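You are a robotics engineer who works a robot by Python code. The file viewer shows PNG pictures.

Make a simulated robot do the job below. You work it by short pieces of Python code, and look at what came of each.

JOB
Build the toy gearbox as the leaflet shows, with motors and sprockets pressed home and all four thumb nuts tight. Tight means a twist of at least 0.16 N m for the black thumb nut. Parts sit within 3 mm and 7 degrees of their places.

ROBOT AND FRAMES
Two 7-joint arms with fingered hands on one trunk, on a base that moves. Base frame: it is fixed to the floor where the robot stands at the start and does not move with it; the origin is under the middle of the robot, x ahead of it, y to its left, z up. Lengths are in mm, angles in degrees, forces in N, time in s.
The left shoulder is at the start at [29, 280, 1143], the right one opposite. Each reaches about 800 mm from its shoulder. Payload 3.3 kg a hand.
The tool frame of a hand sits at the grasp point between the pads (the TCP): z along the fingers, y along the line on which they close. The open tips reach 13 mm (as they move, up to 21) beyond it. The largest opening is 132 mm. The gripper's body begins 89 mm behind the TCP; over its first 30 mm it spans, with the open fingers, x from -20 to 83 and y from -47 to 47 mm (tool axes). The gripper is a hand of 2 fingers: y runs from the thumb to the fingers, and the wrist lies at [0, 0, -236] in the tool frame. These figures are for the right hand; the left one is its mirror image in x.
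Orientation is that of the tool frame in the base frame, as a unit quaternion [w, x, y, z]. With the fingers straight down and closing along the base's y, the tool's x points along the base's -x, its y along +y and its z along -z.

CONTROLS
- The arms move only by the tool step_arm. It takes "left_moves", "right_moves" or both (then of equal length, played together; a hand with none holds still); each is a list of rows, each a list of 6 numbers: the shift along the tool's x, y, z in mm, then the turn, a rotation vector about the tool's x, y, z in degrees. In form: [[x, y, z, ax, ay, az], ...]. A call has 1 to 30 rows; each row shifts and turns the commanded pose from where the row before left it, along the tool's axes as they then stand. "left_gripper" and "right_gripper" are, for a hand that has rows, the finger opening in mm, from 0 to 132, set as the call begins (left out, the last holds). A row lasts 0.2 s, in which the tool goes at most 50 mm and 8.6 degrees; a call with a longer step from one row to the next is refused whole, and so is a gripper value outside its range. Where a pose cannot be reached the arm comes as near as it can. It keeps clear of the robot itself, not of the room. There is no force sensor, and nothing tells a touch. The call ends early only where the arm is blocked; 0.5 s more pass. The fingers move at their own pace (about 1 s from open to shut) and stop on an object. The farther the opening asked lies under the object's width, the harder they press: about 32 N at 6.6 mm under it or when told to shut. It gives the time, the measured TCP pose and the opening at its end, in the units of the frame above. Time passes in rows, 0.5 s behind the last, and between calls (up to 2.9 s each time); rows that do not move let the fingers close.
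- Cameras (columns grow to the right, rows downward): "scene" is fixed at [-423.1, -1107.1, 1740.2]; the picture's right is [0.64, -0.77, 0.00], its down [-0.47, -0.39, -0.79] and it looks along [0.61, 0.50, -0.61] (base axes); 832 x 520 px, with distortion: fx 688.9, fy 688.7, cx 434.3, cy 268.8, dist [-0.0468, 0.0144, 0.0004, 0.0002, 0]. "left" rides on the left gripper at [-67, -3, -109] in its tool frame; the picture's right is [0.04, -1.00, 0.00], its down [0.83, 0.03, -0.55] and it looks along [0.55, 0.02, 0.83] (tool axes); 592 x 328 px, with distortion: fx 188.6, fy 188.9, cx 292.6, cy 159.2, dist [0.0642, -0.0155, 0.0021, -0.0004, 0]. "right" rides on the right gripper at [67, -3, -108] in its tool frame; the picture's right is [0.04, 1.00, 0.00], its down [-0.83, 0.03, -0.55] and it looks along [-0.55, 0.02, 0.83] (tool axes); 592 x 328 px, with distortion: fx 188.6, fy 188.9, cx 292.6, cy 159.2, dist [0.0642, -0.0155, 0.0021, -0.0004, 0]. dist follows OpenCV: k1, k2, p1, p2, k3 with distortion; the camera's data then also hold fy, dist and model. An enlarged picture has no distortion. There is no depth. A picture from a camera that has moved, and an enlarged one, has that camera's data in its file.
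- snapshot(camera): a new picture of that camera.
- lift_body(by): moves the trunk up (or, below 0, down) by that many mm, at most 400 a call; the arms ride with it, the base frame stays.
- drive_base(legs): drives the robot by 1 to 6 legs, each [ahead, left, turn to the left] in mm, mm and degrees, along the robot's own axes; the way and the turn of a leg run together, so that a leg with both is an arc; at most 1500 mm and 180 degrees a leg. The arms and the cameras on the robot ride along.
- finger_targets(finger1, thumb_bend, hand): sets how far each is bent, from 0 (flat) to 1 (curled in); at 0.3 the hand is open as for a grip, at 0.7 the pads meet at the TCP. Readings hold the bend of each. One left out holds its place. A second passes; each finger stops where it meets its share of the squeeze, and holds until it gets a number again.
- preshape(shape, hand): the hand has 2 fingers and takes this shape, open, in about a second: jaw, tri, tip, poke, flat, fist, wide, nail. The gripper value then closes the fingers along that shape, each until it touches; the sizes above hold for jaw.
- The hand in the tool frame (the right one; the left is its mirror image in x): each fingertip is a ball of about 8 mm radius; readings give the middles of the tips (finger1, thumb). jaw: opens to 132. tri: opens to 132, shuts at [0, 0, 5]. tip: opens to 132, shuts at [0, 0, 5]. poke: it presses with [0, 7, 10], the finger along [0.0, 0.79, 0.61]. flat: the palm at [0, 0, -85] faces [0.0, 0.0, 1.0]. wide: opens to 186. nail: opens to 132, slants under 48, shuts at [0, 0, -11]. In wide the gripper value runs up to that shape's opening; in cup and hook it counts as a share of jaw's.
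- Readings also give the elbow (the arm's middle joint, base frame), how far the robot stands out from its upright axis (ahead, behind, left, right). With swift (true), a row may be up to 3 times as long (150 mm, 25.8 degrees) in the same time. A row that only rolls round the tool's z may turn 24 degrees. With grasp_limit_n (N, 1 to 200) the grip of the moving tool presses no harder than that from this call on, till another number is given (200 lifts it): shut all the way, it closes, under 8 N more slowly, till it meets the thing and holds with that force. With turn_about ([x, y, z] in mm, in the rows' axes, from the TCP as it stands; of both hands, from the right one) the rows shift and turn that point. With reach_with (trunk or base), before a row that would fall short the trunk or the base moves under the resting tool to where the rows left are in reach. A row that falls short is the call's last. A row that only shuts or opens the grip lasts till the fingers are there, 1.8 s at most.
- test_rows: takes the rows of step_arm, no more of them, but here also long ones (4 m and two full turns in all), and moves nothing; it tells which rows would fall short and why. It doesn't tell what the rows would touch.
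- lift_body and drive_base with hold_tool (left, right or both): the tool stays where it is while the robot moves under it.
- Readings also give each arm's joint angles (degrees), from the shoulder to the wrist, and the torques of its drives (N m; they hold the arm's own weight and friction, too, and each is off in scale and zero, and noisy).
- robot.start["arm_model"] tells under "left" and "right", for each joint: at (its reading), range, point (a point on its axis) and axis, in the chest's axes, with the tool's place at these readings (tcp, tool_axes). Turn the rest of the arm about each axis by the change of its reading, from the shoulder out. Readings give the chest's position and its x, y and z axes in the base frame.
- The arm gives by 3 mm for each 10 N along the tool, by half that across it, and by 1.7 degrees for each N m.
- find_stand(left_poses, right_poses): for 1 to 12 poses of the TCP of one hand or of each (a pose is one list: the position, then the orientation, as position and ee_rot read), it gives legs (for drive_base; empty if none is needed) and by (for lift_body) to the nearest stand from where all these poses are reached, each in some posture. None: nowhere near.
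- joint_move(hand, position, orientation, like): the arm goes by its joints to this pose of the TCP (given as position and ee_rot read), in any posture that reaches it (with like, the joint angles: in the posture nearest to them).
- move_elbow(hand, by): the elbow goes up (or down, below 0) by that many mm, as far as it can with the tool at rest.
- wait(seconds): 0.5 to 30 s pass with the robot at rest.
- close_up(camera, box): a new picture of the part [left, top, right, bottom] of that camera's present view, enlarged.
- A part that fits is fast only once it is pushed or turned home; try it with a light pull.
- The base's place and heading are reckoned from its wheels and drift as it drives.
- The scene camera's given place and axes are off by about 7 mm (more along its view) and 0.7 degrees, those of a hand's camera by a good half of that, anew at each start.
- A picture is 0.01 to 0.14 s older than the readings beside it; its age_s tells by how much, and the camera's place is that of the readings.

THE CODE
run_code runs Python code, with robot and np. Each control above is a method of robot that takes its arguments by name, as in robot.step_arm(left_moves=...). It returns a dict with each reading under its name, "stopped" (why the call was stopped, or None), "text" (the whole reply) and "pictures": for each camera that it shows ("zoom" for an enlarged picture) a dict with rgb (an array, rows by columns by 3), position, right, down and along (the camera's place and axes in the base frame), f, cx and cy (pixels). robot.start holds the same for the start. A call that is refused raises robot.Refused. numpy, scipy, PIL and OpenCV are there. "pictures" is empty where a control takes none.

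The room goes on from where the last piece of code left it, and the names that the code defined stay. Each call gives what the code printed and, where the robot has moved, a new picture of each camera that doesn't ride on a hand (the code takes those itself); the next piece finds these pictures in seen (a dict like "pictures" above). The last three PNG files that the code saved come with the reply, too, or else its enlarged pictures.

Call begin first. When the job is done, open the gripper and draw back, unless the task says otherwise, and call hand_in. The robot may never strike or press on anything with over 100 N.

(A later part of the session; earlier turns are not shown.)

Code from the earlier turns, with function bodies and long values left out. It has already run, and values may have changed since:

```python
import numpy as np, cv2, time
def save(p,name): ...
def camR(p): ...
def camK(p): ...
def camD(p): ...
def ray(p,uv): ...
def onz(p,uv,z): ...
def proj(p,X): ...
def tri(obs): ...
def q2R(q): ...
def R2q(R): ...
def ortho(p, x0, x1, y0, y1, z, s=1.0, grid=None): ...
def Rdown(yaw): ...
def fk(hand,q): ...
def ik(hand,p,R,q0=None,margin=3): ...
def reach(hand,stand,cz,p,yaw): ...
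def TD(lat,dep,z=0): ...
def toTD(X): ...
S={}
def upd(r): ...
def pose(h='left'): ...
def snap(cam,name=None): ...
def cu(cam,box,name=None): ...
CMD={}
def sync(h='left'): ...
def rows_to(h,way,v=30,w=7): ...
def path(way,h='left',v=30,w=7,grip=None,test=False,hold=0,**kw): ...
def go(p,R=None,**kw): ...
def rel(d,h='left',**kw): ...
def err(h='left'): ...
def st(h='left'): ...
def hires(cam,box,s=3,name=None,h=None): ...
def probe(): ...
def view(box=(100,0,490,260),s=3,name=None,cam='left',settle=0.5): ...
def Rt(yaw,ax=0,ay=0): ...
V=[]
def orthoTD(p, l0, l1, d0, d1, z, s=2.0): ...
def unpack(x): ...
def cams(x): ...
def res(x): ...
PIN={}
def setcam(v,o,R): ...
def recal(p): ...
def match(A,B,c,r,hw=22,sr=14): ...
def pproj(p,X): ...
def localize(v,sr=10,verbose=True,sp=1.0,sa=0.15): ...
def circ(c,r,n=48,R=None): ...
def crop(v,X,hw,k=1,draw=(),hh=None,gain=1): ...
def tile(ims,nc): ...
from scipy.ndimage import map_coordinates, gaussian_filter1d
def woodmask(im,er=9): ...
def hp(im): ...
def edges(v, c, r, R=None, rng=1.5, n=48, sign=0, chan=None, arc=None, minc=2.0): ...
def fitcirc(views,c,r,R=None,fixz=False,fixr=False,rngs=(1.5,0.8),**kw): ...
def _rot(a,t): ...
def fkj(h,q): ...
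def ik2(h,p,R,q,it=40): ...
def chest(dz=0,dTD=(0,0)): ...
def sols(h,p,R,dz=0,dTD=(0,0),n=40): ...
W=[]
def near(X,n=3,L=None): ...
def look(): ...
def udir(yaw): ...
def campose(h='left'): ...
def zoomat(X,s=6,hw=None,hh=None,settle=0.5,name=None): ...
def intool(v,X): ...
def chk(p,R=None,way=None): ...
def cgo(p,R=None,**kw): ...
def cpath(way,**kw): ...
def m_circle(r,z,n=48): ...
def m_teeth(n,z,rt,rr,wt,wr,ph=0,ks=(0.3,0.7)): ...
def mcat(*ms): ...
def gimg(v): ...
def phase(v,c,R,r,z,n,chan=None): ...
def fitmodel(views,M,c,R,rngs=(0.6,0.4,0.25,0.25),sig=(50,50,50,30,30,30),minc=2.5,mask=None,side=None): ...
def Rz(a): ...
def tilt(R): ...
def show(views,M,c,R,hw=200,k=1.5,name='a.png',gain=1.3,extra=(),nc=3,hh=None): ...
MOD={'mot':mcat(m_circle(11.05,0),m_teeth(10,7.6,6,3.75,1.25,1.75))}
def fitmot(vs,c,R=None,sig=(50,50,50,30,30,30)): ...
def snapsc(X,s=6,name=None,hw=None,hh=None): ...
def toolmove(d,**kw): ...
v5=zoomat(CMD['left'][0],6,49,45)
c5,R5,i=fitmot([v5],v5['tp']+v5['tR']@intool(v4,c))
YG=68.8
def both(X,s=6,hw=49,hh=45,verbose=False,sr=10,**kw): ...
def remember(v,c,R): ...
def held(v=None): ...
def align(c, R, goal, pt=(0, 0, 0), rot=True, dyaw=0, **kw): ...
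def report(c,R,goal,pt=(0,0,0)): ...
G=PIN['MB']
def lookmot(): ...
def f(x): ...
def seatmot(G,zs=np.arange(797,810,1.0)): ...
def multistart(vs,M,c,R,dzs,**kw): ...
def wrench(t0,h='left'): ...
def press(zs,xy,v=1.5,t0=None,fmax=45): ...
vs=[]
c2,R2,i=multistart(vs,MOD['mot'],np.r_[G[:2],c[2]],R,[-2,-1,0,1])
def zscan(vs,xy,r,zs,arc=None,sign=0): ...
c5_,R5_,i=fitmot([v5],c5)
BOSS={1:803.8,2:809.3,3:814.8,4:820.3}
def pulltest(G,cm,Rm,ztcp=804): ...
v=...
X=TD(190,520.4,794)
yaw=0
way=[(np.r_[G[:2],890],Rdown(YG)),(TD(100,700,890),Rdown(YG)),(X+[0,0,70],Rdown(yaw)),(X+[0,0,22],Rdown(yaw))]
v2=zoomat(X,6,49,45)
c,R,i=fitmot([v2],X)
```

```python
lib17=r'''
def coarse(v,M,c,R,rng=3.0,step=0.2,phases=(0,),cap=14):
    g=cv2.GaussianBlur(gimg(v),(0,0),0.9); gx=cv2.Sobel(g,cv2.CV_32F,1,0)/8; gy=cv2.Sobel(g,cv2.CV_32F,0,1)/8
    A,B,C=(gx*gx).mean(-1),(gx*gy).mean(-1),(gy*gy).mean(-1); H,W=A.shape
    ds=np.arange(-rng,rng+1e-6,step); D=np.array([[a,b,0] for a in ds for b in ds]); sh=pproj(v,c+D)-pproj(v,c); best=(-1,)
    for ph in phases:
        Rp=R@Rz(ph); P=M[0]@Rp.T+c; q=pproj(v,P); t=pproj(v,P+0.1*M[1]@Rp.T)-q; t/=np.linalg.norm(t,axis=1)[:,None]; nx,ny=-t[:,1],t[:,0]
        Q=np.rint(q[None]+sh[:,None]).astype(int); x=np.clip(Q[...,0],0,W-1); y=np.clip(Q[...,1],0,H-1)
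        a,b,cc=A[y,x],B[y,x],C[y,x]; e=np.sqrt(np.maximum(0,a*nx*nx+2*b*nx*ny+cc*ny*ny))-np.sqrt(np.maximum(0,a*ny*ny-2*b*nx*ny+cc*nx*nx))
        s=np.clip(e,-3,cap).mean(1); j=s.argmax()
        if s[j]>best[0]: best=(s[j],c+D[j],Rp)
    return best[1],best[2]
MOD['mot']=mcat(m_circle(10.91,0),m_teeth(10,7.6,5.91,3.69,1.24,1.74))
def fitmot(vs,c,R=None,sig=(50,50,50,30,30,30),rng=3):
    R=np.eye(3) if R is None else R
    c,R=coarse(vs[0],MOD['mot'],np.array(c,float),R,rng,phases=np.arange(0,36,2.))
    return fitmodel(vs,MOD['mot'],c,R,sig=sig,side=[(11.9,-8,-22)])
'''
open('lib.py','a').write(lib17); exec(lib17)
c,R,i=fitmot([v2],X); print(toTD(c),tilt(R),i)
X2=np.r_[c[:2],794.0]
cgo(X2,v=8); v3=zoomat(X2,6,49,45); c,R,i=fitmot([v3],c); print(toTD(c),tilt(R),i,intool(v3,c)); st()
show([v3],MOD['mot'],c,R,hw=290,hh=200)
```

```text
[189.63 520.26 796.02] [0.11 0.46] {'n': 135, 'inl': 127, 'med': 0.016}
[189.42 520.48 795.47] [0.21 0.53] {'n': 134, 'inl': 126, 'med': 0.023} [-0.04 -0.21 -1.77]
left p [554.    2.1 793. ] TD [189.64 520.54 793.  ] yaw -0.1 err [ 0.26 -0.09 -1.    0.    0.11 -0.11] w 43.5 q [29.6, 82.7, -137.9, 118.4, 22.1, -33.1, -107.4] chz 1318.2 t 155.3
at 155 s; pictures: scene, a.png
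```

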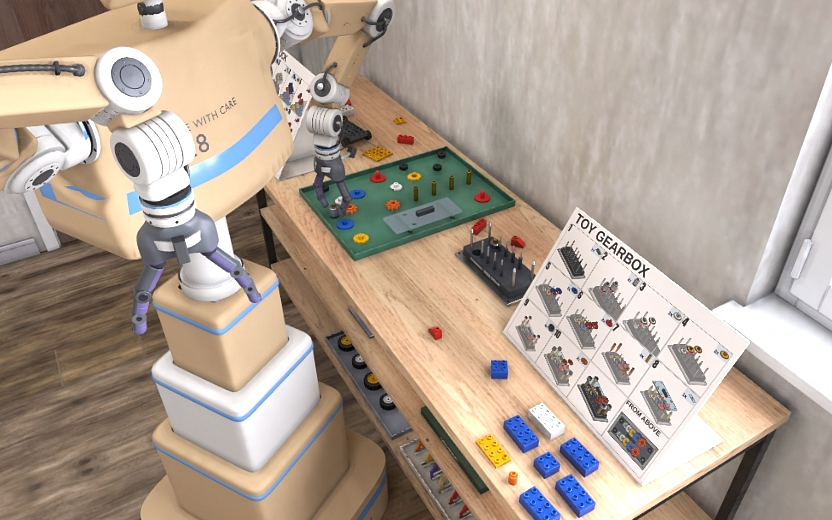

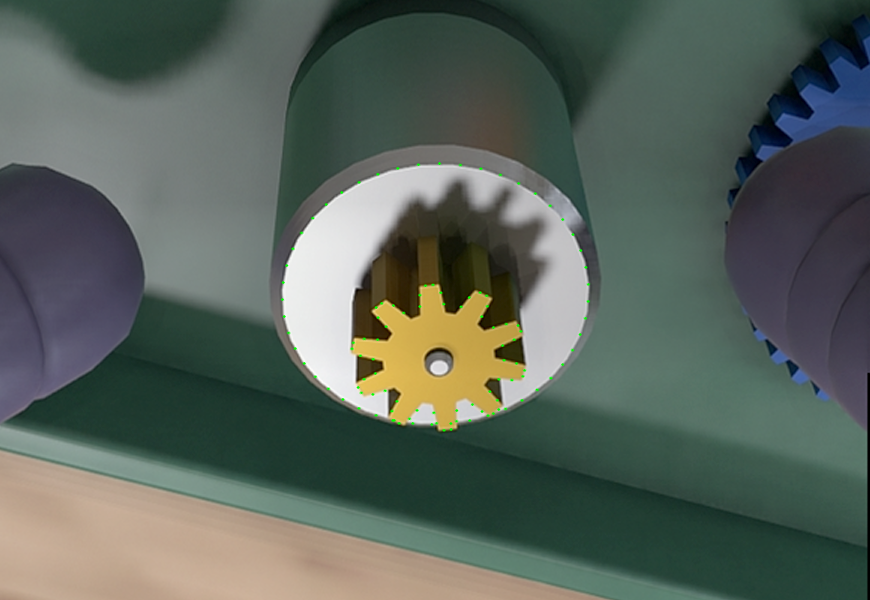

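```python
rel([0,0,1]); toolmove([0,0,0],grip=0,grasp_limit_n=14); print(S['left_grip_width'])
rel([0,0,16],v=8); rel([0,0,70],v=25)
v5=zoomat(CMD['left'][0],6,49,45); c,R,i=fitmot([v5],v5['tp']+[0,0,1]); remember(v5,c,R); print(tilt(R),i,S['held'][0])
G=PIN['MF']
cpath([(TD(100,700,900),Rdown(YG)),(np.r_[G[:2],900],Rdown(YG))])
cgo(np.r_[G[:2],G[2]+30+8],v=15); st()
def lookpart(M,side=None,hw=49,hh=45,scene=True,verbose=False,rng=1.5,**kw):
    w,z=both(held()[0],6,hw,hh,verbose=verbose); c,R=held(z); c,R=coarse(z,M,c,R,rng); c,R,i=fitmodel([z],M,c,R,side=side,**kw); 
    sc=snapsc(c) if scene else None
    remember(z,c,R); S['tp']=z['tp']; print(i,'in tool',S['held'][0],'tp-cmd',toTD(z['tp']-CMD['left'][0])); S['wz']=(w,z,sc); return c,R
def show2(M,c,R,extra=(),name='a.png',hw=240,gain=1.6):
    w,z,sc=S['wz']; save(tile([crop(z,c,hw,360/hw,[M[0]@R.T+c,*extra],gain=gain,hh=hw*5/6),crop(sc,c,72,5,[M[0]@R.T+c,*extra],gain=1.2,hh=60)],2),name)
SM=[(11.9,-8,-22)]
c,R=lookpart(MOD['mot'],SM); report(c,R,G,(0,0,-30))
align(c,R,G+[0,0,2.5],(0,0,-30),v=5)
c,R=lookpart(MOD['mot'],SM); report(c,R,G,(0,0,-30)); show2(MOD['mot'],c,R,[circ(G,12.1)])
```

```text
20.6
[0.54 0.17] {'n': 132, 'inl': 118, 'med': 0.026} [ 0.3   1.48 -1.56]
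left p [ 630.4 -392.1  829.2] TD [-155.38  725.95  829.2 ] yaw 68.8 err [ 1.47 -0.86  0.98  0.09  0.06  0.01] w 21.0 q [61.4, 52.8, -86.3, 71.6, -65.8, -10.1, -15.7] chz 1314.7 t 165.8
{'n': 124, 'inl': 105, 'med': 0.033} in tool [ 0.31  1.43 -1.35] tp-cmd [-0.76  0.61 -0.15]
part-goal lat -1.21 dep -0.75 z 9.21 tilt [ 0.35 -0.14]
{'n': 125, 'inl': 109, 'med': 0.032} in tool [ 0.31  1.42 -1.35] tp-cmd [-0.61  0.16  0.26]
part-goal lat -0.03 dep -0.37 z 2.90 tilt [ 0.35 -0.14]
at 167 s; pictures: scene, a.png
```

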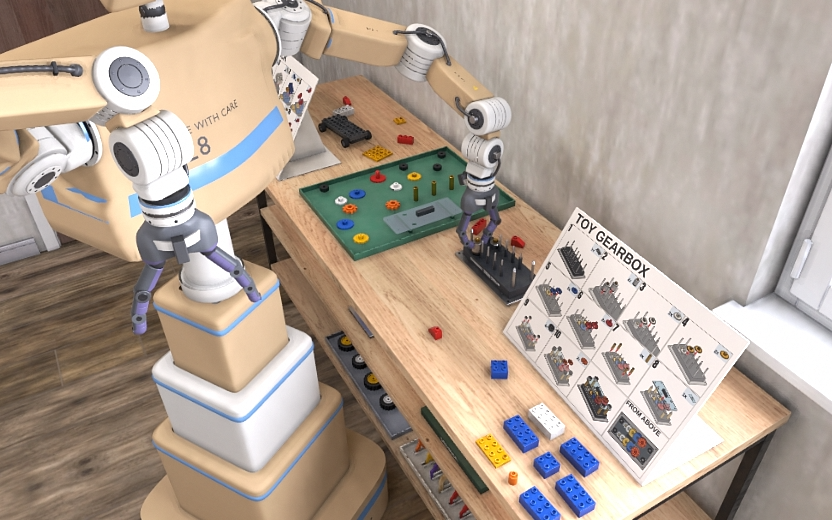

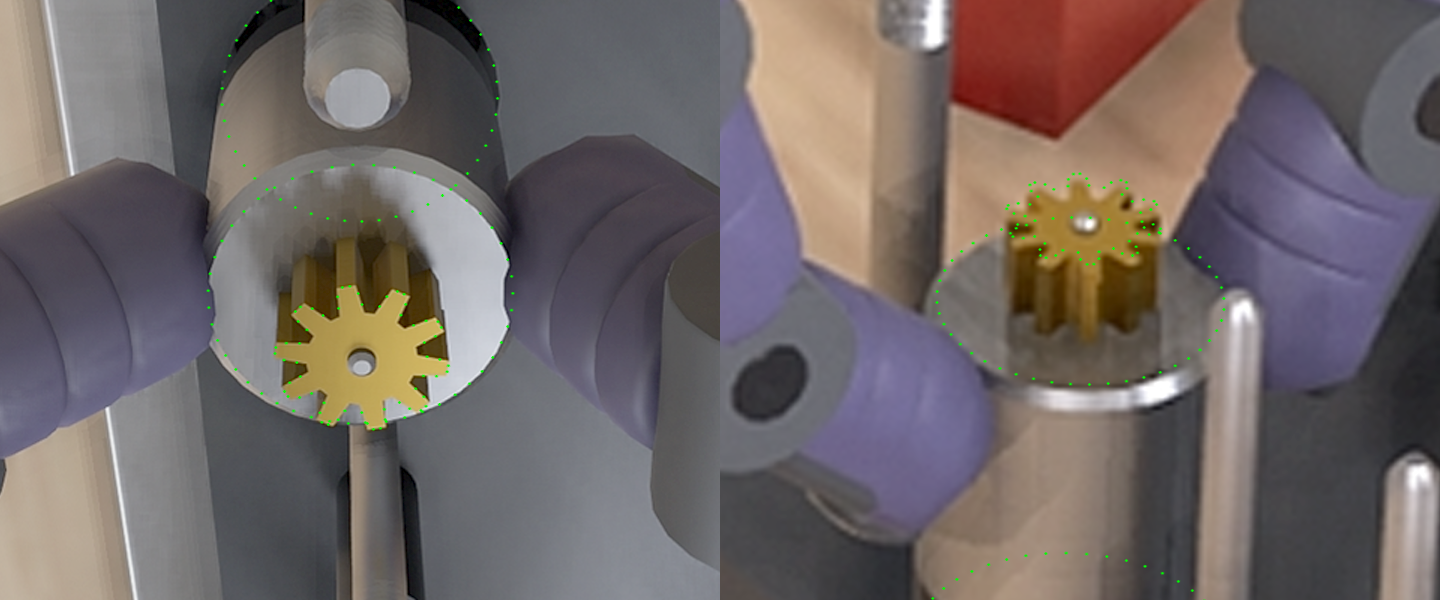

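```python
for d in (-4,-13):
    align(c,R,G+[0,0,d],(0,0,-30),v=1.5,rot=False)
    c,R=lookpart(MOD['mot'],SM); dd=report(c,R,G,(0,0,-30))
    assert abs(dd[2]-d)<1.2
toolmove([0,0,0],grip=36); cgo(np.r_[G[:2],830],Rdown(YG),v=8)
sc=snapsc(G+[0,0,20]); w,z=both(G+[0,0,12]); c,R=coarse(z,MOD['mot'],G+[0,0,12],R,1.5,phases=np.arange(-10,10,2)); c,R,i=multistart([z,sc],MOD['mot'],c,R,[-1,0,1,2]); print('before press',toTD(c-G),tilt(R),i)
assert c[2]<806
toolmove([0,0,0],grip=0,grasp_limit_n=200); go(np.r_[G[:2],825],v=4)
press([819,813,808],G[:2])
go(np.r_[G[:2],830],v=4); toolmove([0,0,0],grip=36)
sc=snapsc(G+[0,0,20]); w,z=both(G+[0,0,12]); c,R=coarse(z,MOD['mot'],G+[0,0,12],R,1.5,phases=np.arange(-10,10,2)); c,R,i=multistart([z,sc],MOD['mot'],c,R,[-1,0,1,2]); print('after press',toTD(c-G),tilt(R),i)
MOTF=(c,R); MOTB=(c2,R2)
pulltest(G,c,R)
```

```text
{'n': 123, 'inl': 109, 'med': 0.025} in tool [ 0.34  1.45 -1.36] tp-cmd [-1.47  0.57 -0.05]
part-goal lat -0.46 dep 0.39 z -4.30 tilt [-0.46 -0.15]
{'n': 119, 'inl': 96, 'med': 0.033} in tool [ 0.37  1.46 -1.31] tp-cmd [-0.92  0.72 -0.41]
part-goal lat 0.01 dep 0.09 z -13.41 tilt [ 0.52 -0.06]
before press [ 0.25  0.31 11.78] [ 0.45 -0.13] {'n': 182, 'inl': 130, 'med': 0.047}
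cmd 819.0 tcp 820.6 give [-0.09  0.42  1.62] F [1.06 0.24 6.77] tips [[0.0, 6.9, 5.1], [0.3, -1.6, 2.7]] 0.0
cmd 813.0 tcp 820.5 give [-0.37  0.83  7.48] F [ 4.39  0.7  22.67] tips [[-0.1, 7.6, 4.4], [-0.6, -1.1, 3.0]] 0.0
cmd 808.0 tcp 820.4 give [-1.04  1.15 12.39] F [ 6.43  0.73 34.65] tips [[-0.1, 7.6, 4.4], [0.4, -0.8, 2.8]] 0.0
after press [-0.2   0.07 11.88] [ 0.49 -0.07] {'n': 173, 'inl': 123, 'med': 0.039}
18.5
pulled: [-0.22  0.07 11.88] {'n': 170, 'inl': 109, 'med': 0.057} tp-cmd [ 0.62 -0.64 -0.52] [-0.07 -0.53 -3.13]
at 194 s; pictures: scene, b.png
```

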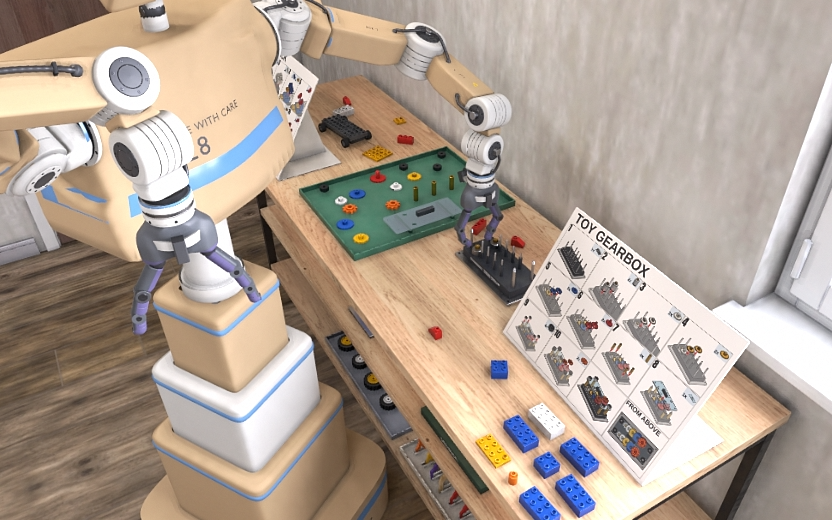

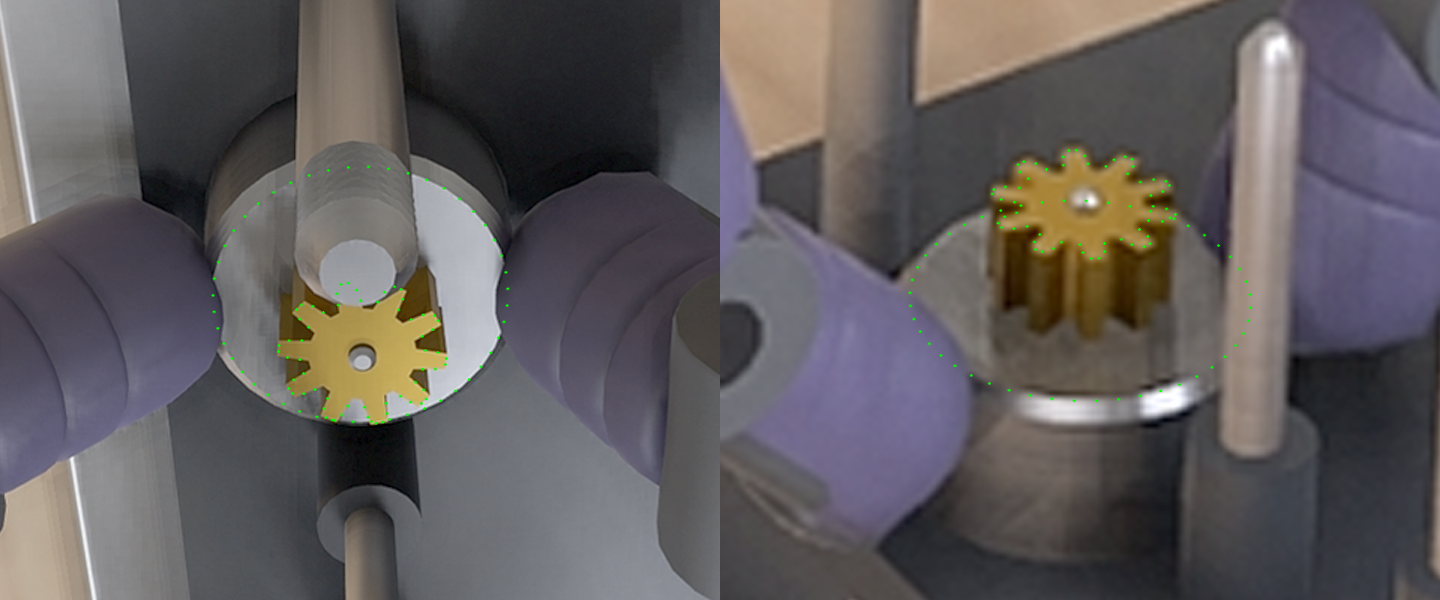

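```python
X=TD(228.5,721.3,778.3)
cpath([(np.r_[G[:2],890],Rdown(YG)),(TD(100,720,890),Rdown(YG)),(X-58*udir(70)+[0,0,55],Rdown(70))],grip=36)
v1=zoomat(X,6,49,45)
cgo(X+[0,0,25],Rdown(70)); v2=zoomat(X,6,49,45); st()
c,r_,e,n=fitcirc([v1,v2],X,2.15,sign=1,rngs=(1.2,0.6,0.3)); print(toTD(c),r_,e,n)
t=toTD(c)
save(tile([orthoTD(v,t[0]-18,t[0]+18,t[1]-18,t[1]+18,c[2],20) for v in (v1,v2)],2),'a.png')
```

```text
left p [756.7 -29.2 802.3] TD [228.85 721.86 802.3 ] yaw 70.0 err [ 0.64  0.14 -1.   -0.16  0.03  0.05] w 35.6 q [33.4, 94.8, -114.8, 86.5, -8.2, 7.5, -33.5] chz 1308.9 t 199.6
[228.37 721.35 777.17] 2.2713015759921027 0.017401258634237863 71
at 200 s; pictures: scene, a.png
```

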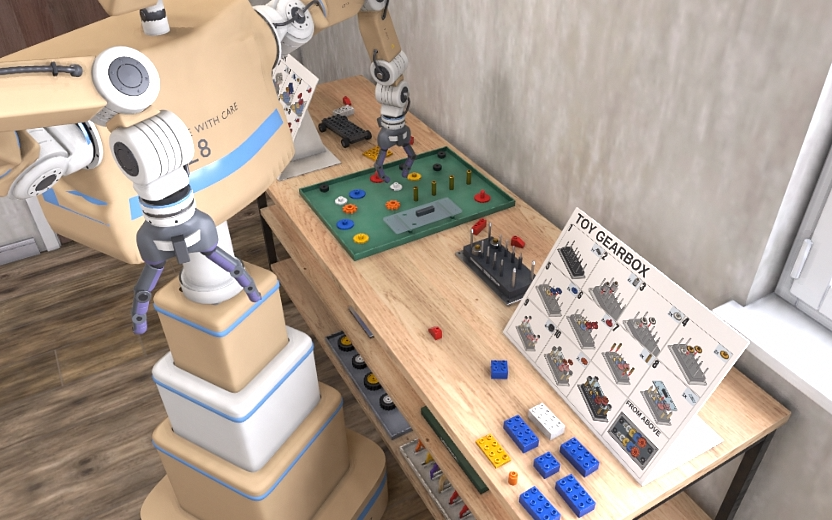

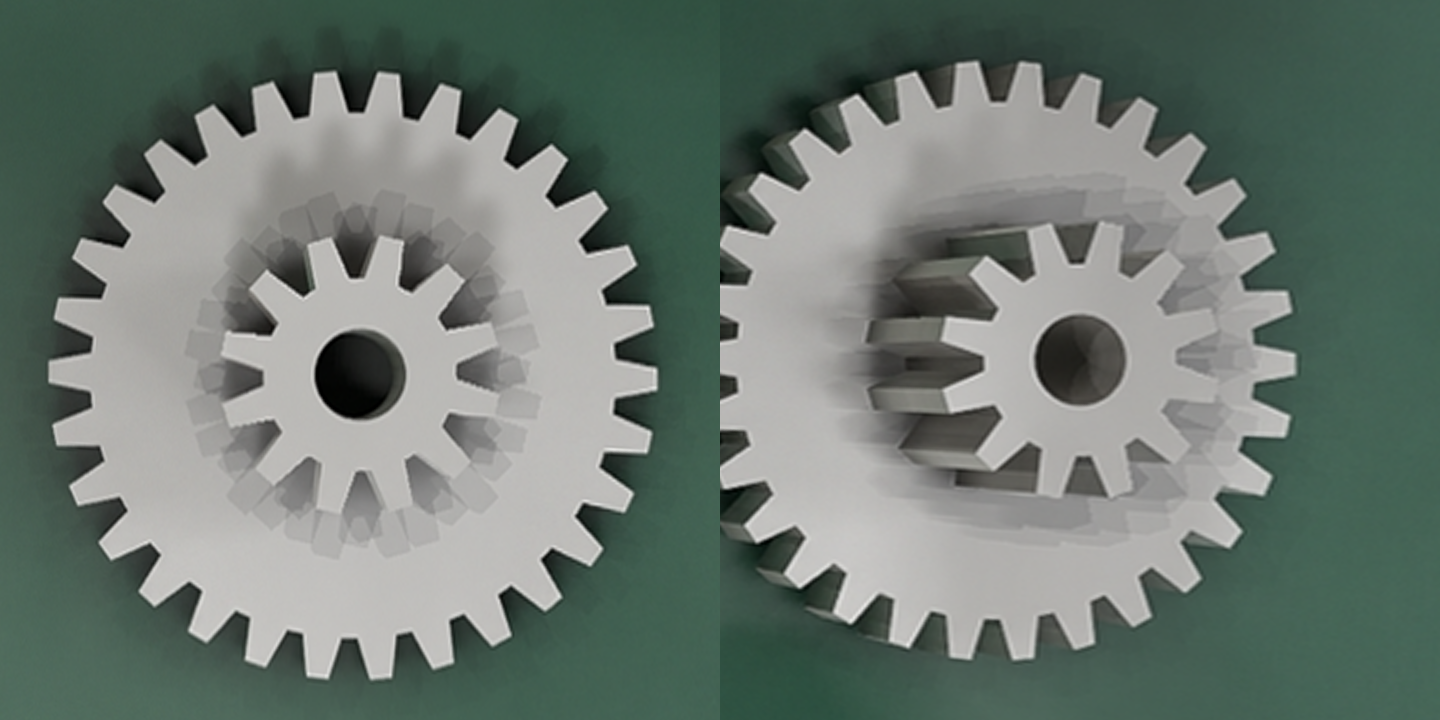

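```python
lib18=r'''
def gearmodel(n,s=0.996,dz=-9.0,wt=1.2,wr=2.1,wt2=1.15,wr2=2.1):
    M=mcat(m_circle(2.25,0,24),m_teeth(12,0,7,4.78,wt,wr,15),m_teeth(n,dz,n/2+1,n/2-1.25,wt2,wr2,180/n)); return M[0]*s,M[1]
def fitgear(vs,M,c,R=None,rng=2.5,per=60,step=1.0,**kw):
    R=np.eye(3) if R is None else R
    c,R=coarse(vs[0],M,np.array(c,float),R,rng,0.25,phases=np.arange(0,per,step))
    return fitmodel(vs,M,c,R,**kw)
'''
open('lib.py','a').write(lib18); exec(lib18)
X=TD(228.4,721.35,778.4)
for dz in (-8.5,-9,-9.5):
    M=gearmodel(30,dz=dz)
    for v in (v1,v2):
        c,R,i=fitgear([v],M,X); print(dz,toTD(c),tilt(R),np.degrees(np.arctan2(R[1,0],R[0,0])).round(1),i)
M=gearmodel(30); c,R,i=fitgear([v2],M,X); show([v2],M,c,R,hw=170,k=3,hh=150)
```

```text
-8.5 [228.42 720.63 778.3 ] [-0.16  0.04] 39.5 {'n': 271, 'inl': 232, 'med': 0.012}
-8.5 [228.96 721.37 778.02] [-0.39  0.  ] 39.5 {'n': 272, 'inl': 220, 'med': 0.036}
-9 [228.43 720.63 778.77] [-0.06  0.01] 39.5 {'n': 271, 'inl': 232, 'med': 0.012}
-9 [228.88 721.36 778.17] [ 0.11 -0.03] 39.5 {'n': 275, 'inl': 226, 'med': 0.016}
-9.5 [228.45 720.63 779.25] [0.02 0.02] 39.5 {'n': 269, 'inl': 233, 'med': 0.013}
-9.5 [228.84 721.37 778.37] [ 0.59 -0.04] 15.5 {'n': 261, 'inl': 213, 'med': 0.032}
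at 200 s; pictures: a.png
```

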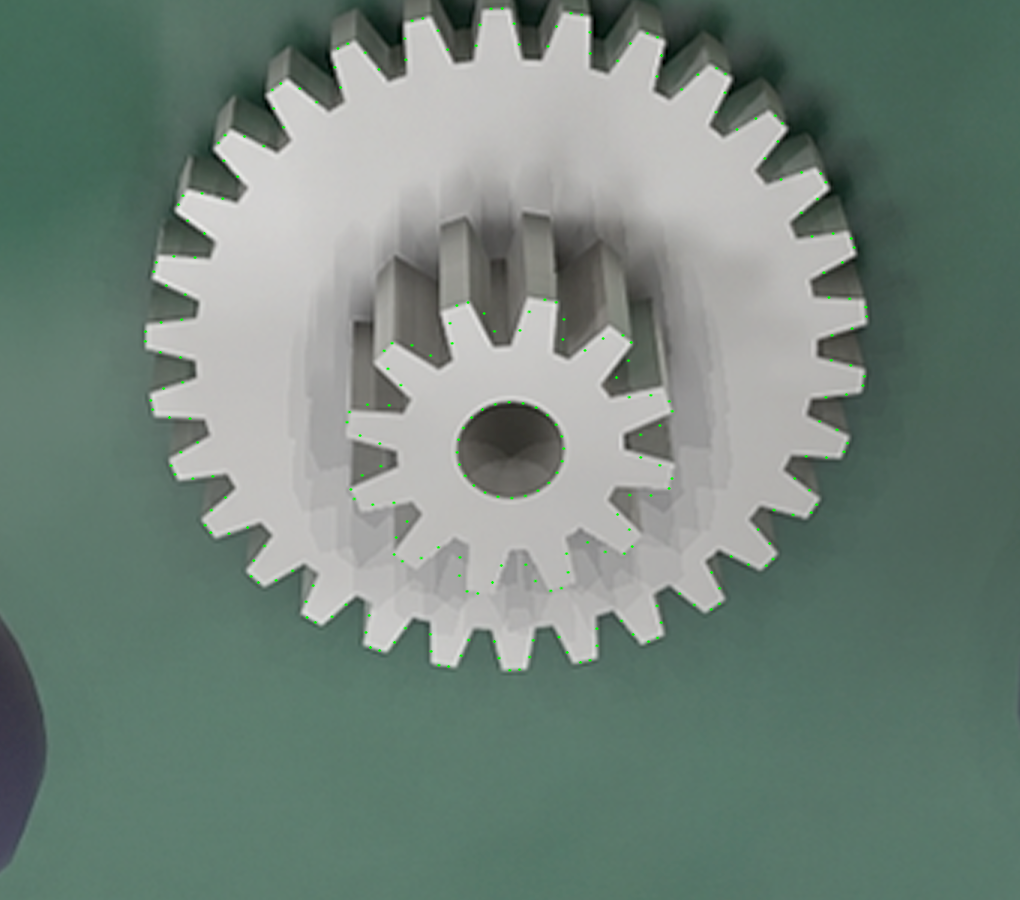

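```python
lib19=r'''
def ang(R): return np.degrees(np.arctan2(R[1,0],R[0,0]))
def sc_(M,s=0.996): return M[0]*s,M[1]
def learngear(v,n,X,rng=2.5):
    Mw=sc_(mcat(m_circle(2.25,0,24),m_teeth(n,-9,n/2+1,n/2-1.25,1.15,2.1,0)))
    c,R,i=fitgear([v],Mw,X,rng=rng,per=360/n,step=0.5)
    Mp=sc_(m_teeth(12,0,7,4.78,1.2,2.1,0)); _,Rp=coarse(v,Mp,c,R,0.01,1,phases=np.arange(0,30,1.))
    _,Rp,ip=fitmodel([v],Mp,c,Rp,sig=(.01,.01,.01,.01,.01,30)); ph=ang(R.T@Rp)
    M=mcat(Mw,sc_(m_teeth(12,0,7,4.78,1.2,2.1,ph))); c,R,i=fitmodel([v],M,c,R)
    print('gear',n,toTD(c),tilt(R),'wheel ph %.1f pinion rel %.1f'%(ang(R),ph),i); return M,c,R,ph
def refit(v,M,c,R,rng=1.5,dph=6,**kw):
    c,R=coarse(v,M,np.array(c,float),R,rng,0.2,phases=np.arange(-dph,dph+.1,1.)); return fitmodel([v],M,c,R,**kw)
def centre(M,c,R,want,side=None,tol=0.35,n=3,hw=49,hh=45,**kw):
    # bring the part's origin to 'want' in the tool frame
    for k in range(n):
        v=zoomat(c,6,hw,hh); c,R,i=refit(v,M,c,R,dph=0,side=side,**kw); d=intool(v,c)-want; print(' centre',intool(v,c),i)
        if np.abs(d).max()<tol or k==n-1: break
        toolmove(d,v=2)
    return v,c,R
'''
open('lib.py','a').write(lib19); exec(lib19)
M,c,R,ph=learngear(v1,30,X); M,c,R,ph=learngear(v2,30,X)
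gap=ang(R)+ph+15; yaw=70+((gap-70+15)%30-15); print('yaw',yaw)
cgo(c+[0,0,12],Rdown(yaw),grip=26,v=8); cgo(c+[0,0,4.5],v=3)
v,c,R=centre(M,c,R,np.array([0,0,3.3])); st(); print(S['left_fingertips'])
show([v],M,c,R,hw=290,hh=200)
```

```text
gear 30 [228.45 720.63 778.73] [0.04 0.  ] wheel ph 9.5 pinion rel 17.6 {'n': 276, 'inl': 266, 'med': 0.015}
gear 30 [228.86 721.37 778.13] [ 0.1  -0.01] wheel ph 9.5 pinion rel 17.7 {'n': 275, 'inl': 271, 'med': 0.014}
yaw 72.19322252328442
 centre [-0.63  0.19  3.87] {'n': 255, 'inl': 246, 'med': 0.016}
 centre [ 0.1  -0.37  3.3 ] {'n': 248, 'inl': 239, 'med': 0.012}
 centre [ 0.13 -0.34  3.33] {'n': 248, 'inl': 240, 'med': 0.014}
left p [754.6 -29.3 781.5] TD [228.04 719.91 781.5 ] yaw 71.9 err [-1.98 -0.73 -0.57 -0.2   0.28 -0.33] w 24.1 q [31.5, 90.0, -116.9, 82.0, -4.2, 8.2, -29.2] chz 1308.9 t 203.6
[[0.5, 20.2, 5.0], [0.3, -21.2, 4.9]]
at 204 s; pictures: scene, a.png
```

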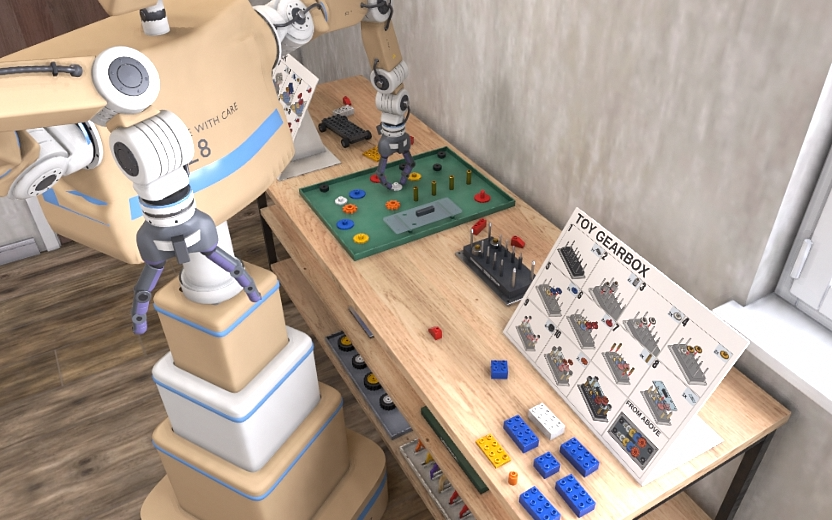

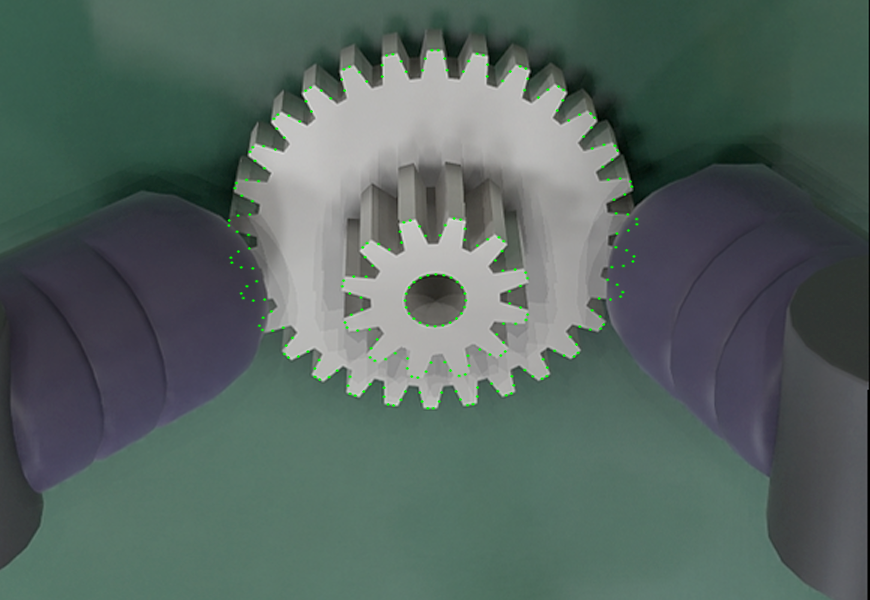

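```python
def grab(M,c,R,N_=8,lift=40,side=None,hw=49,hh=45,name='a.png'):
    toolmove([0,0,0],grip=0,grasp_limit_n=N_); upd(robot.wait(seconds=0.5)); print('w',S['left_grip_width'],S['left_fingertips'])
    v=zoomat(c,6,hw,hh,settle=0); c,R,i=refit(v,M,c,R,2.5,side=side); print('gripped',intool(v,c),tilt(R),i); remember(v,c,R)
    rel([0,0,8],v=4); rel([0,0,lift-8],v=16)
    v=zoomat(held()[0],6,hw,hh); c,R,i=refit(v,M,*held(v),side=side); print('lifted',intool(v,c),tilt(R),i,S['left_grip_width']); remember(v,c,R)
    show([v],M,c,R,hw=290,hh=200,k=1.2,name=name); return c,R
c,R=grab(M,c,R)
```

```text
w 10.9 [[0.6, 16.9, 5.8], [0.2, -12.8, 4.8]]
gripped [0.16 0.69 3.38] [-0.08 -1.02] {'n': 191, 'inl': 183, 'med': 0.015}
lifted [0.17 0.73 3.45] [ 0.03 -1.  ] {'n': 193, 'inl': 185, 'med': 0.014} 10.9
at 207 s; pictures: scene, a.png
```

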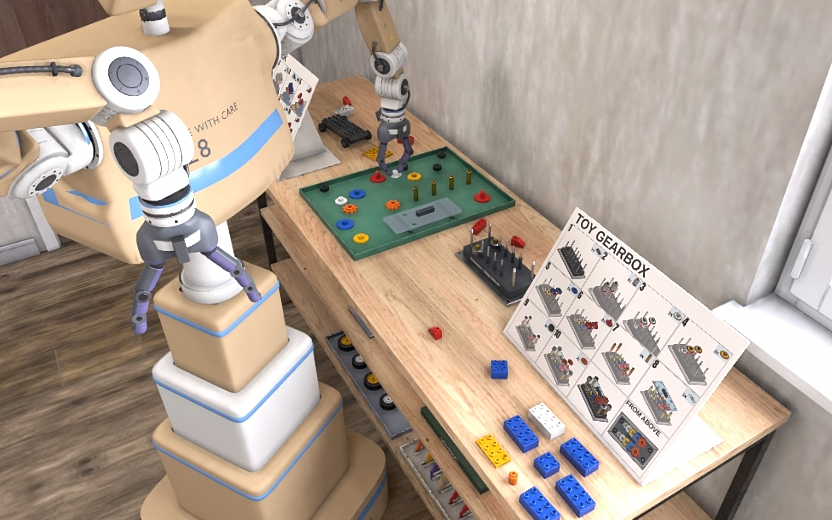

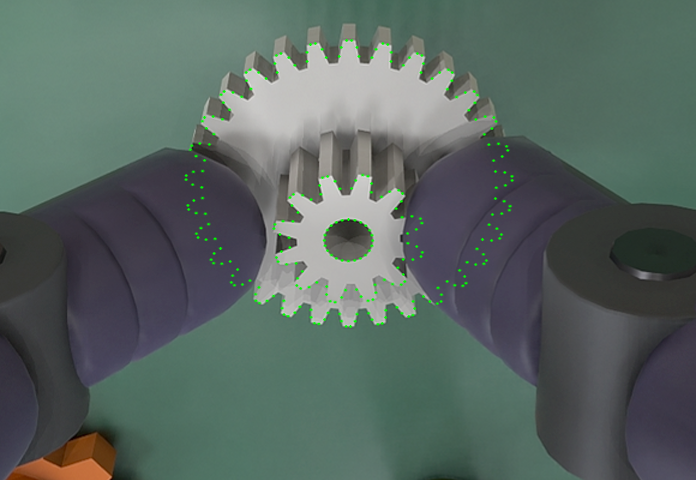

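```python
lib20=r'''
def meshyaw(Rg,n2,phi1,n1):
    u=YG+180; p1=360/n1; a=(phi1-u+p1/2)%p1-p1/2
    tgt=u+180-a*n1/n2+180/n2; p2=360/n2
    return (tgt-ang(Rg)+p2/2)%p2-p2/2
def lookpart(M,side=None,hw=49,hh=45,scene=True,verbose=False,rng=1.5,dph=3,**kw):
    w,z=both(held()[0],6,hw,hh,verbose=verbose); c,R,i=refit(z,M,*held(z),rng=rng,dph=dph,side=side,**kw)
    sc=snapsc(c) if scene else None
    remember(z,c,R); S['tp']=z['tp']; print(i,'in tool',S['held'][0],'tp-cmd',toTD(z['tp']-CMD['left'][0])); S['wz']=(w,z,sc); return c,R
def carry(G,z,yaw=None,zt=900,via=(60,730)):
    yaw=YG if yaw is None else yaw; p,R=CMD['left']
    cpath([(np.r_[p[:2],zt],R),(TD(*via,zt),Rdown(yaw)),(np.r_[G[:2],zt],Rdown(yaw))],v=25); cgo(np.r_[G[:2],z],v=12)
def toparts(X,yaw,grip,dz=25,zt=895,via=(60,730)):
    p,R=CMD['left']
    cpath([(np.r_[p[:2],zt],R),(TD(*via,zt),Rdown(YG)),(np.r_[X[:2],zt-20],Rdown(yaw)),(X+[0,0,dz],Rdown(yaw))],grip=grip)
'''
open('lib.py','a').write(lib20); exec(lib20)
G=PIN['B1']; carry(G,G[2]+13+3.4+8)
c,R=lookpart(M); report(c,R,G,(0,0,-13)); dy=meshyaw(R,30,ang(MOTB[1]),10); print('dyaw',dy)
align(c,R,G+[0,0,2],(0,0,-13),dyaw=dy,v=4)
c,R=lookpart(M); report(c,R,G,(0,0,-13)); print(meshyaw(R,30,ang(MOTB[1]),10)); show2(M,c,R,[circ(G,0.92,8)])
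```

```text
{'n': 187, 'inl': 173, 'med': 0.018} in tool [0.23 0.54 3.68] tp-cmd [-1.29 -0.48 -0.27]
part-goal lat -1.53 dep -0.69 z 7.46 tilt [ 0.06 -1.48]
dyaw -2.3183786231548993
{'n': 187, 'inl': 175, 'med': 0.019} in tool [0.18 0.54 3.6 ] tp-cmd [-1.5  -0.37 -0.01]
part-goal lat -0.13 dep 0.19 z 2.33 tilt [-0.1  -0.26]
0.21971068069200328
at 215 s; pictures: scene, a.png
```

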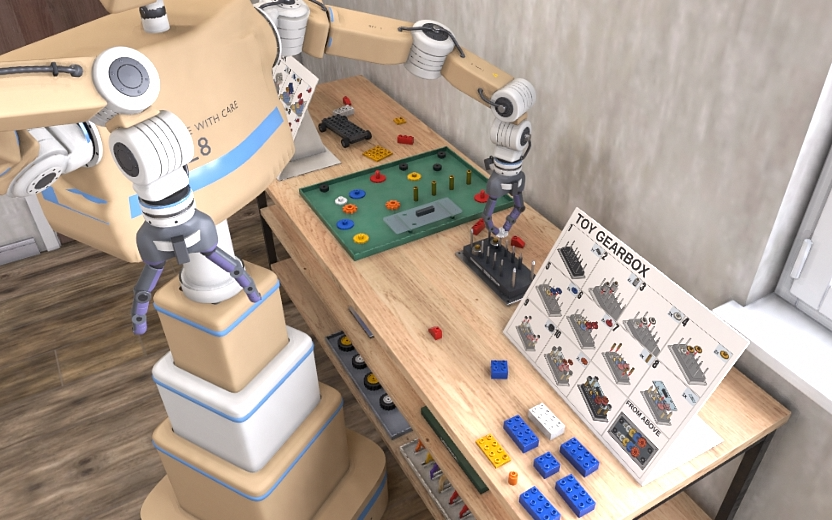

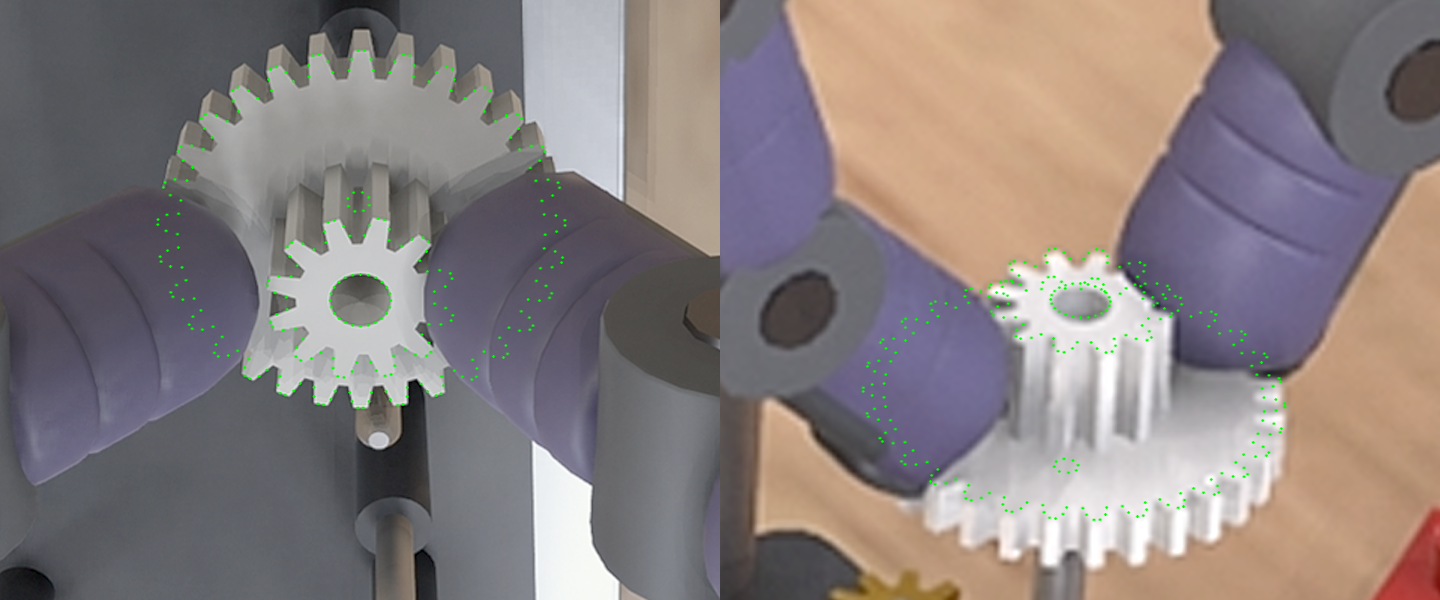

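```python
def lower(M,c,R,G,zs,pt,side=None,mesh=None,tol=1.2,**kw):
    for zz in zs:
        dy=meshyaw(R,*mesh) if mesh else 0
        align(c,R,np.r_[G[:2],zz],pt,v=2,rot=False,dyaw=dy)
        c,R=lookpart(M,side,**kw); dd=report(c,R,np.r_[G[:2],zz],pt)
        if abs(dd[2])>tol or np.abs(tilt(R)).max()>4: show2(M,c,R); raise RuntimeError('not following')
    return c,R
mesh=(30,ang(MOTB[1]),10)
c,R=lower(M,c,R,G,[G[2]-4,820,811.5,805.2],(0,0,-13),mesh=mesh); show2(M,c,R); print(meshyaw(R,*mesh))
```

```text
{'n': 190, 'inl': 174, 'med': 0.017} in tool [0.2  0.59 3.62] tp-cmd [-1.14 -0.29 -0.61]
part-goal lat 0.33 dep 0.05 z -0.62 tilt [-0.   -0.37]
{'n': 191, 'inl': 178, 'med': 0.021} in tool [0.22 0.58 3.63] tp-cmd [-1.34 -0.28  0.33]
part-goal lat -0.20 dep 0.00 z 0.92 tilt [-0.11 -0.28]
{'n': 179, 'inl': 157, 'med': 0.028} in tool [0.22 0.55 3.64] tp-cmd [-1.1  -0.38 -0.29]
part-goal lat 0.24 dep -0.11 z -0.62 tilt [-0.1  -0.15]
{'n': 169, 'inl': 151, 'med': 0.024} in tool [0.14 0.4  3.59] tp-cmd [-1.42 -0.62 -0.05]
part-goal lat -0.28 dep -0.10 z 0.28 tilt [ 0.04 -0.08]
0.00892357025753654
at 222 s; pictures: scene, a.png
```

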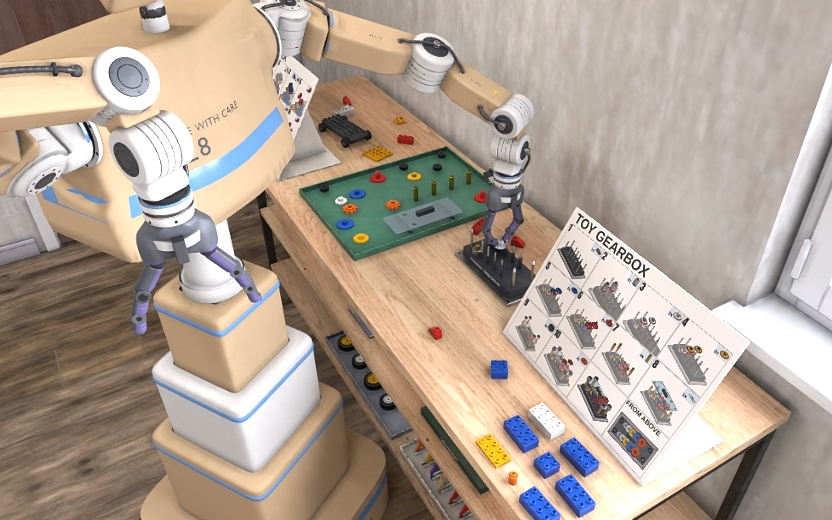

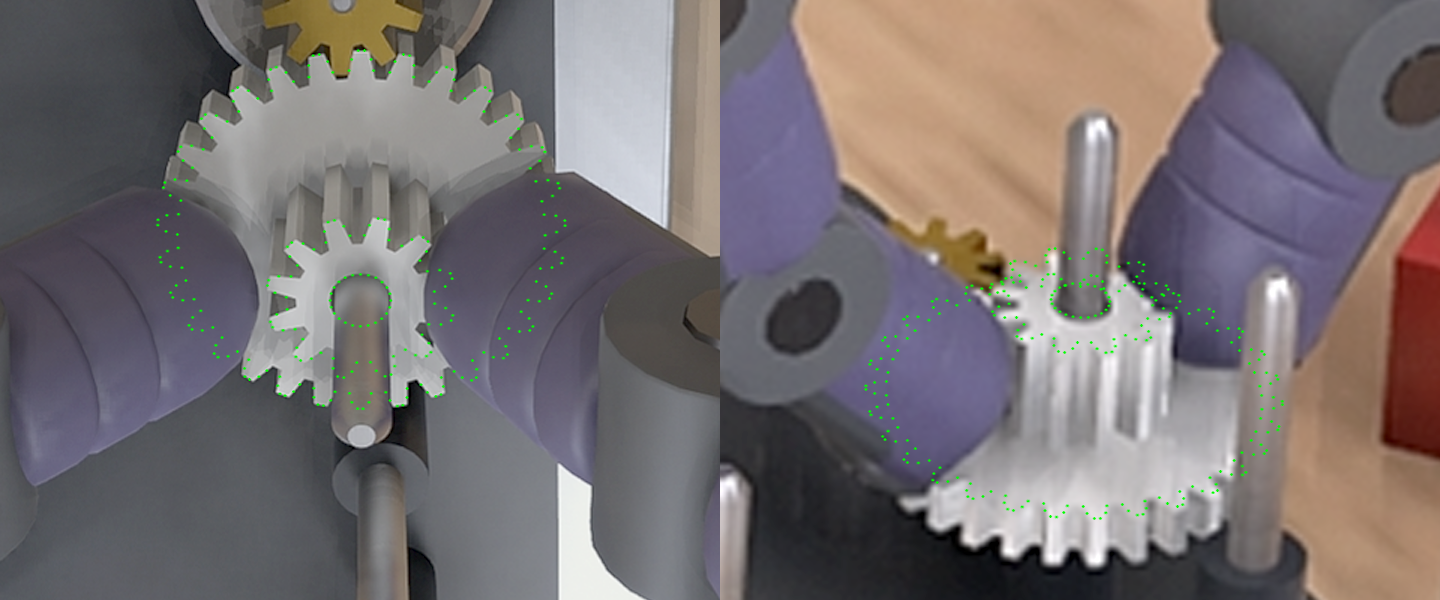

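```python
def release(M,c,R,G,zseat,w=19,up=32,side=None,dph=8):
    toolmove([0,0,0],grip=w); rel([0,0,6],v=3); rel([0,0,up-6],v=10)
    c=np.r_[G[:2],zseat]; w_,z=both(c); sc=snapsc(c); S['wz']=(w_,z,sc)
    c,R,i=refit(z,M,c,Rz(ang(R)),1.5,dph,side=side); print('seated?',toTD(c-np.r_[G[:2],zseat]),tilt(R),i); show2(M,c,R); return c,R
c,R=release(M,c,R,G,BOSS[1]+13)
GEAR={'B1':(c,R,ph,M)}
```

```text
seated? [0.07 0.24 0.39] [0.11 0.05] {'n': 255, 'inl': 234, 'med': 0.024}
at 226 s; pictures: scene, a.png
```

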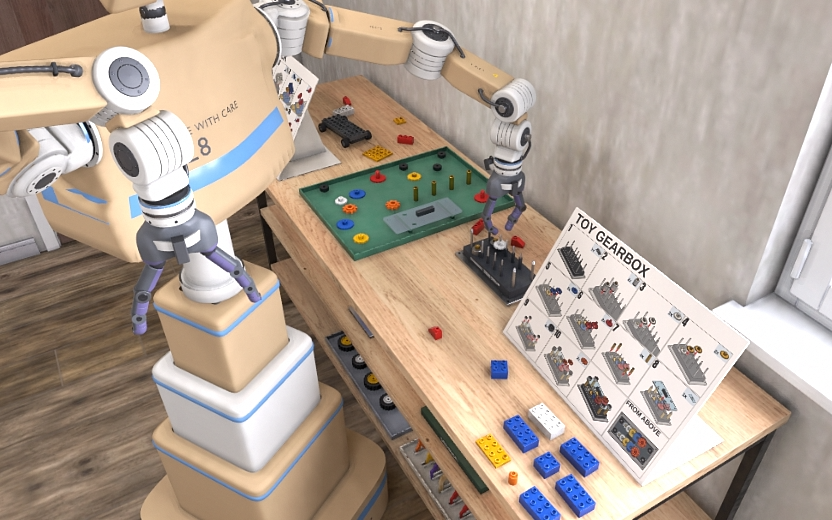

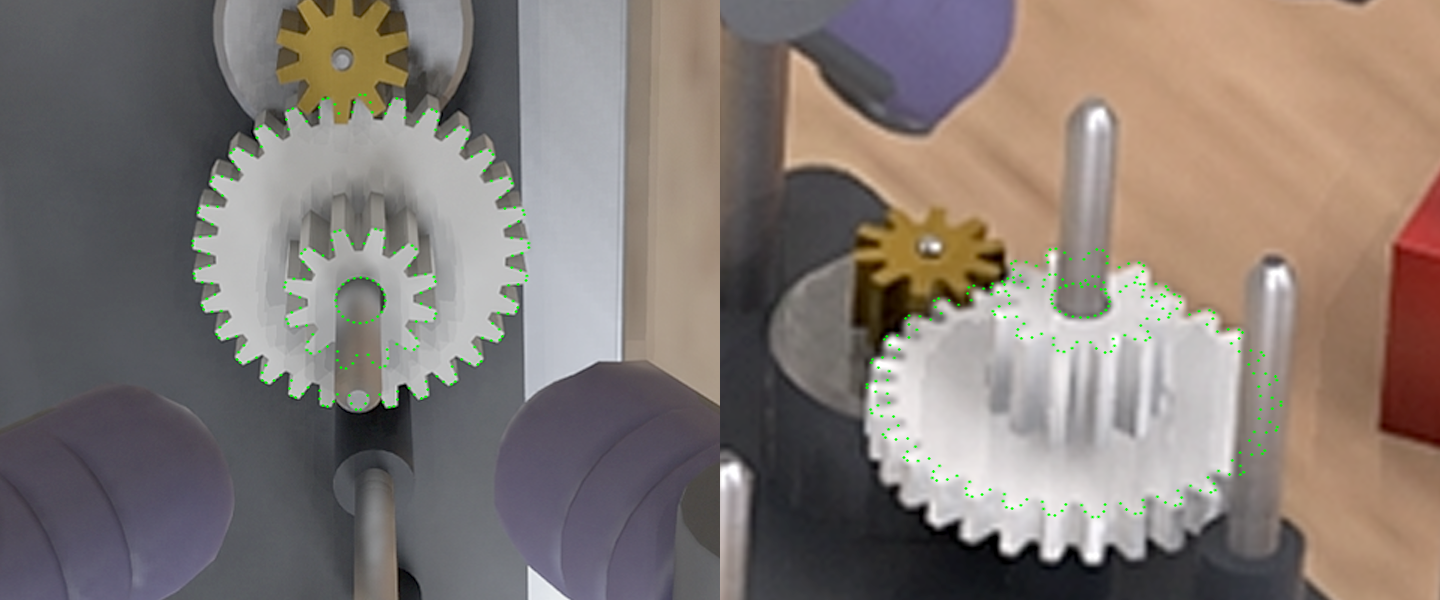

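```python
def pickgear(X,n,yaw0=70,off=3.7,N_=8):
    toparts(X,yaw0,26,dz=22)
    v=zoomat(X,6,49,45); M,c,R,ph=learngear(v,n,X,rng=3)
    assert abs(c[2]-778.4)<1.5 and np.abs(tilt(R)).max()<2
    gap=ang(R)+ph+15; yaw=yaw0+((gap-yaw0+15)%30-15)
    cgo(c+[0,0,12],Rdown(yaw),v=8); cgo(c+[0,0,off+1],v=3)
    v,c,R=centre(M,c,R,np.array([0,0,off]),tol=0.45)
    c,R=grab(M,c,R,N_); return M,c,R,ph
M,c,R,ph=pickgear(TD(243.4,563.8,778.4),30)
```

```text
gear 30 [243.43 564.63 778.02] [0.01 0.  ] wheel ph 5.5 pinion rel -0.2 {'n': 272, 'inl': 268, 'med': 0.016}
 centre [-0.99 -0.29  3.77] {'n': 256, 'inl': 243, 'med': 0.018}
 centre [0.15 0.05 4.2 ] {'n': 255, 'inl': 246, 'med': 0.016}
 centre [-0.37 -0.1   3.42] {'n': 249, 'inl': 237, 'med': 0.018}
w 10.6 [[0.1, 14.3, 5.9], [0.3, -15.0, 4.4]]
gripped [-0.35 -1.94  3.41] [0.04 0.19] {'n': 191, 'inl': 179, 'med': 0.018}
lifted [-0.32 -1.94  3.47] [-0.01  0.05] {'n': 193, 'inl': 184, 'med': 0.014} 10.6
at 240 s; pictures: scene, a.png
```

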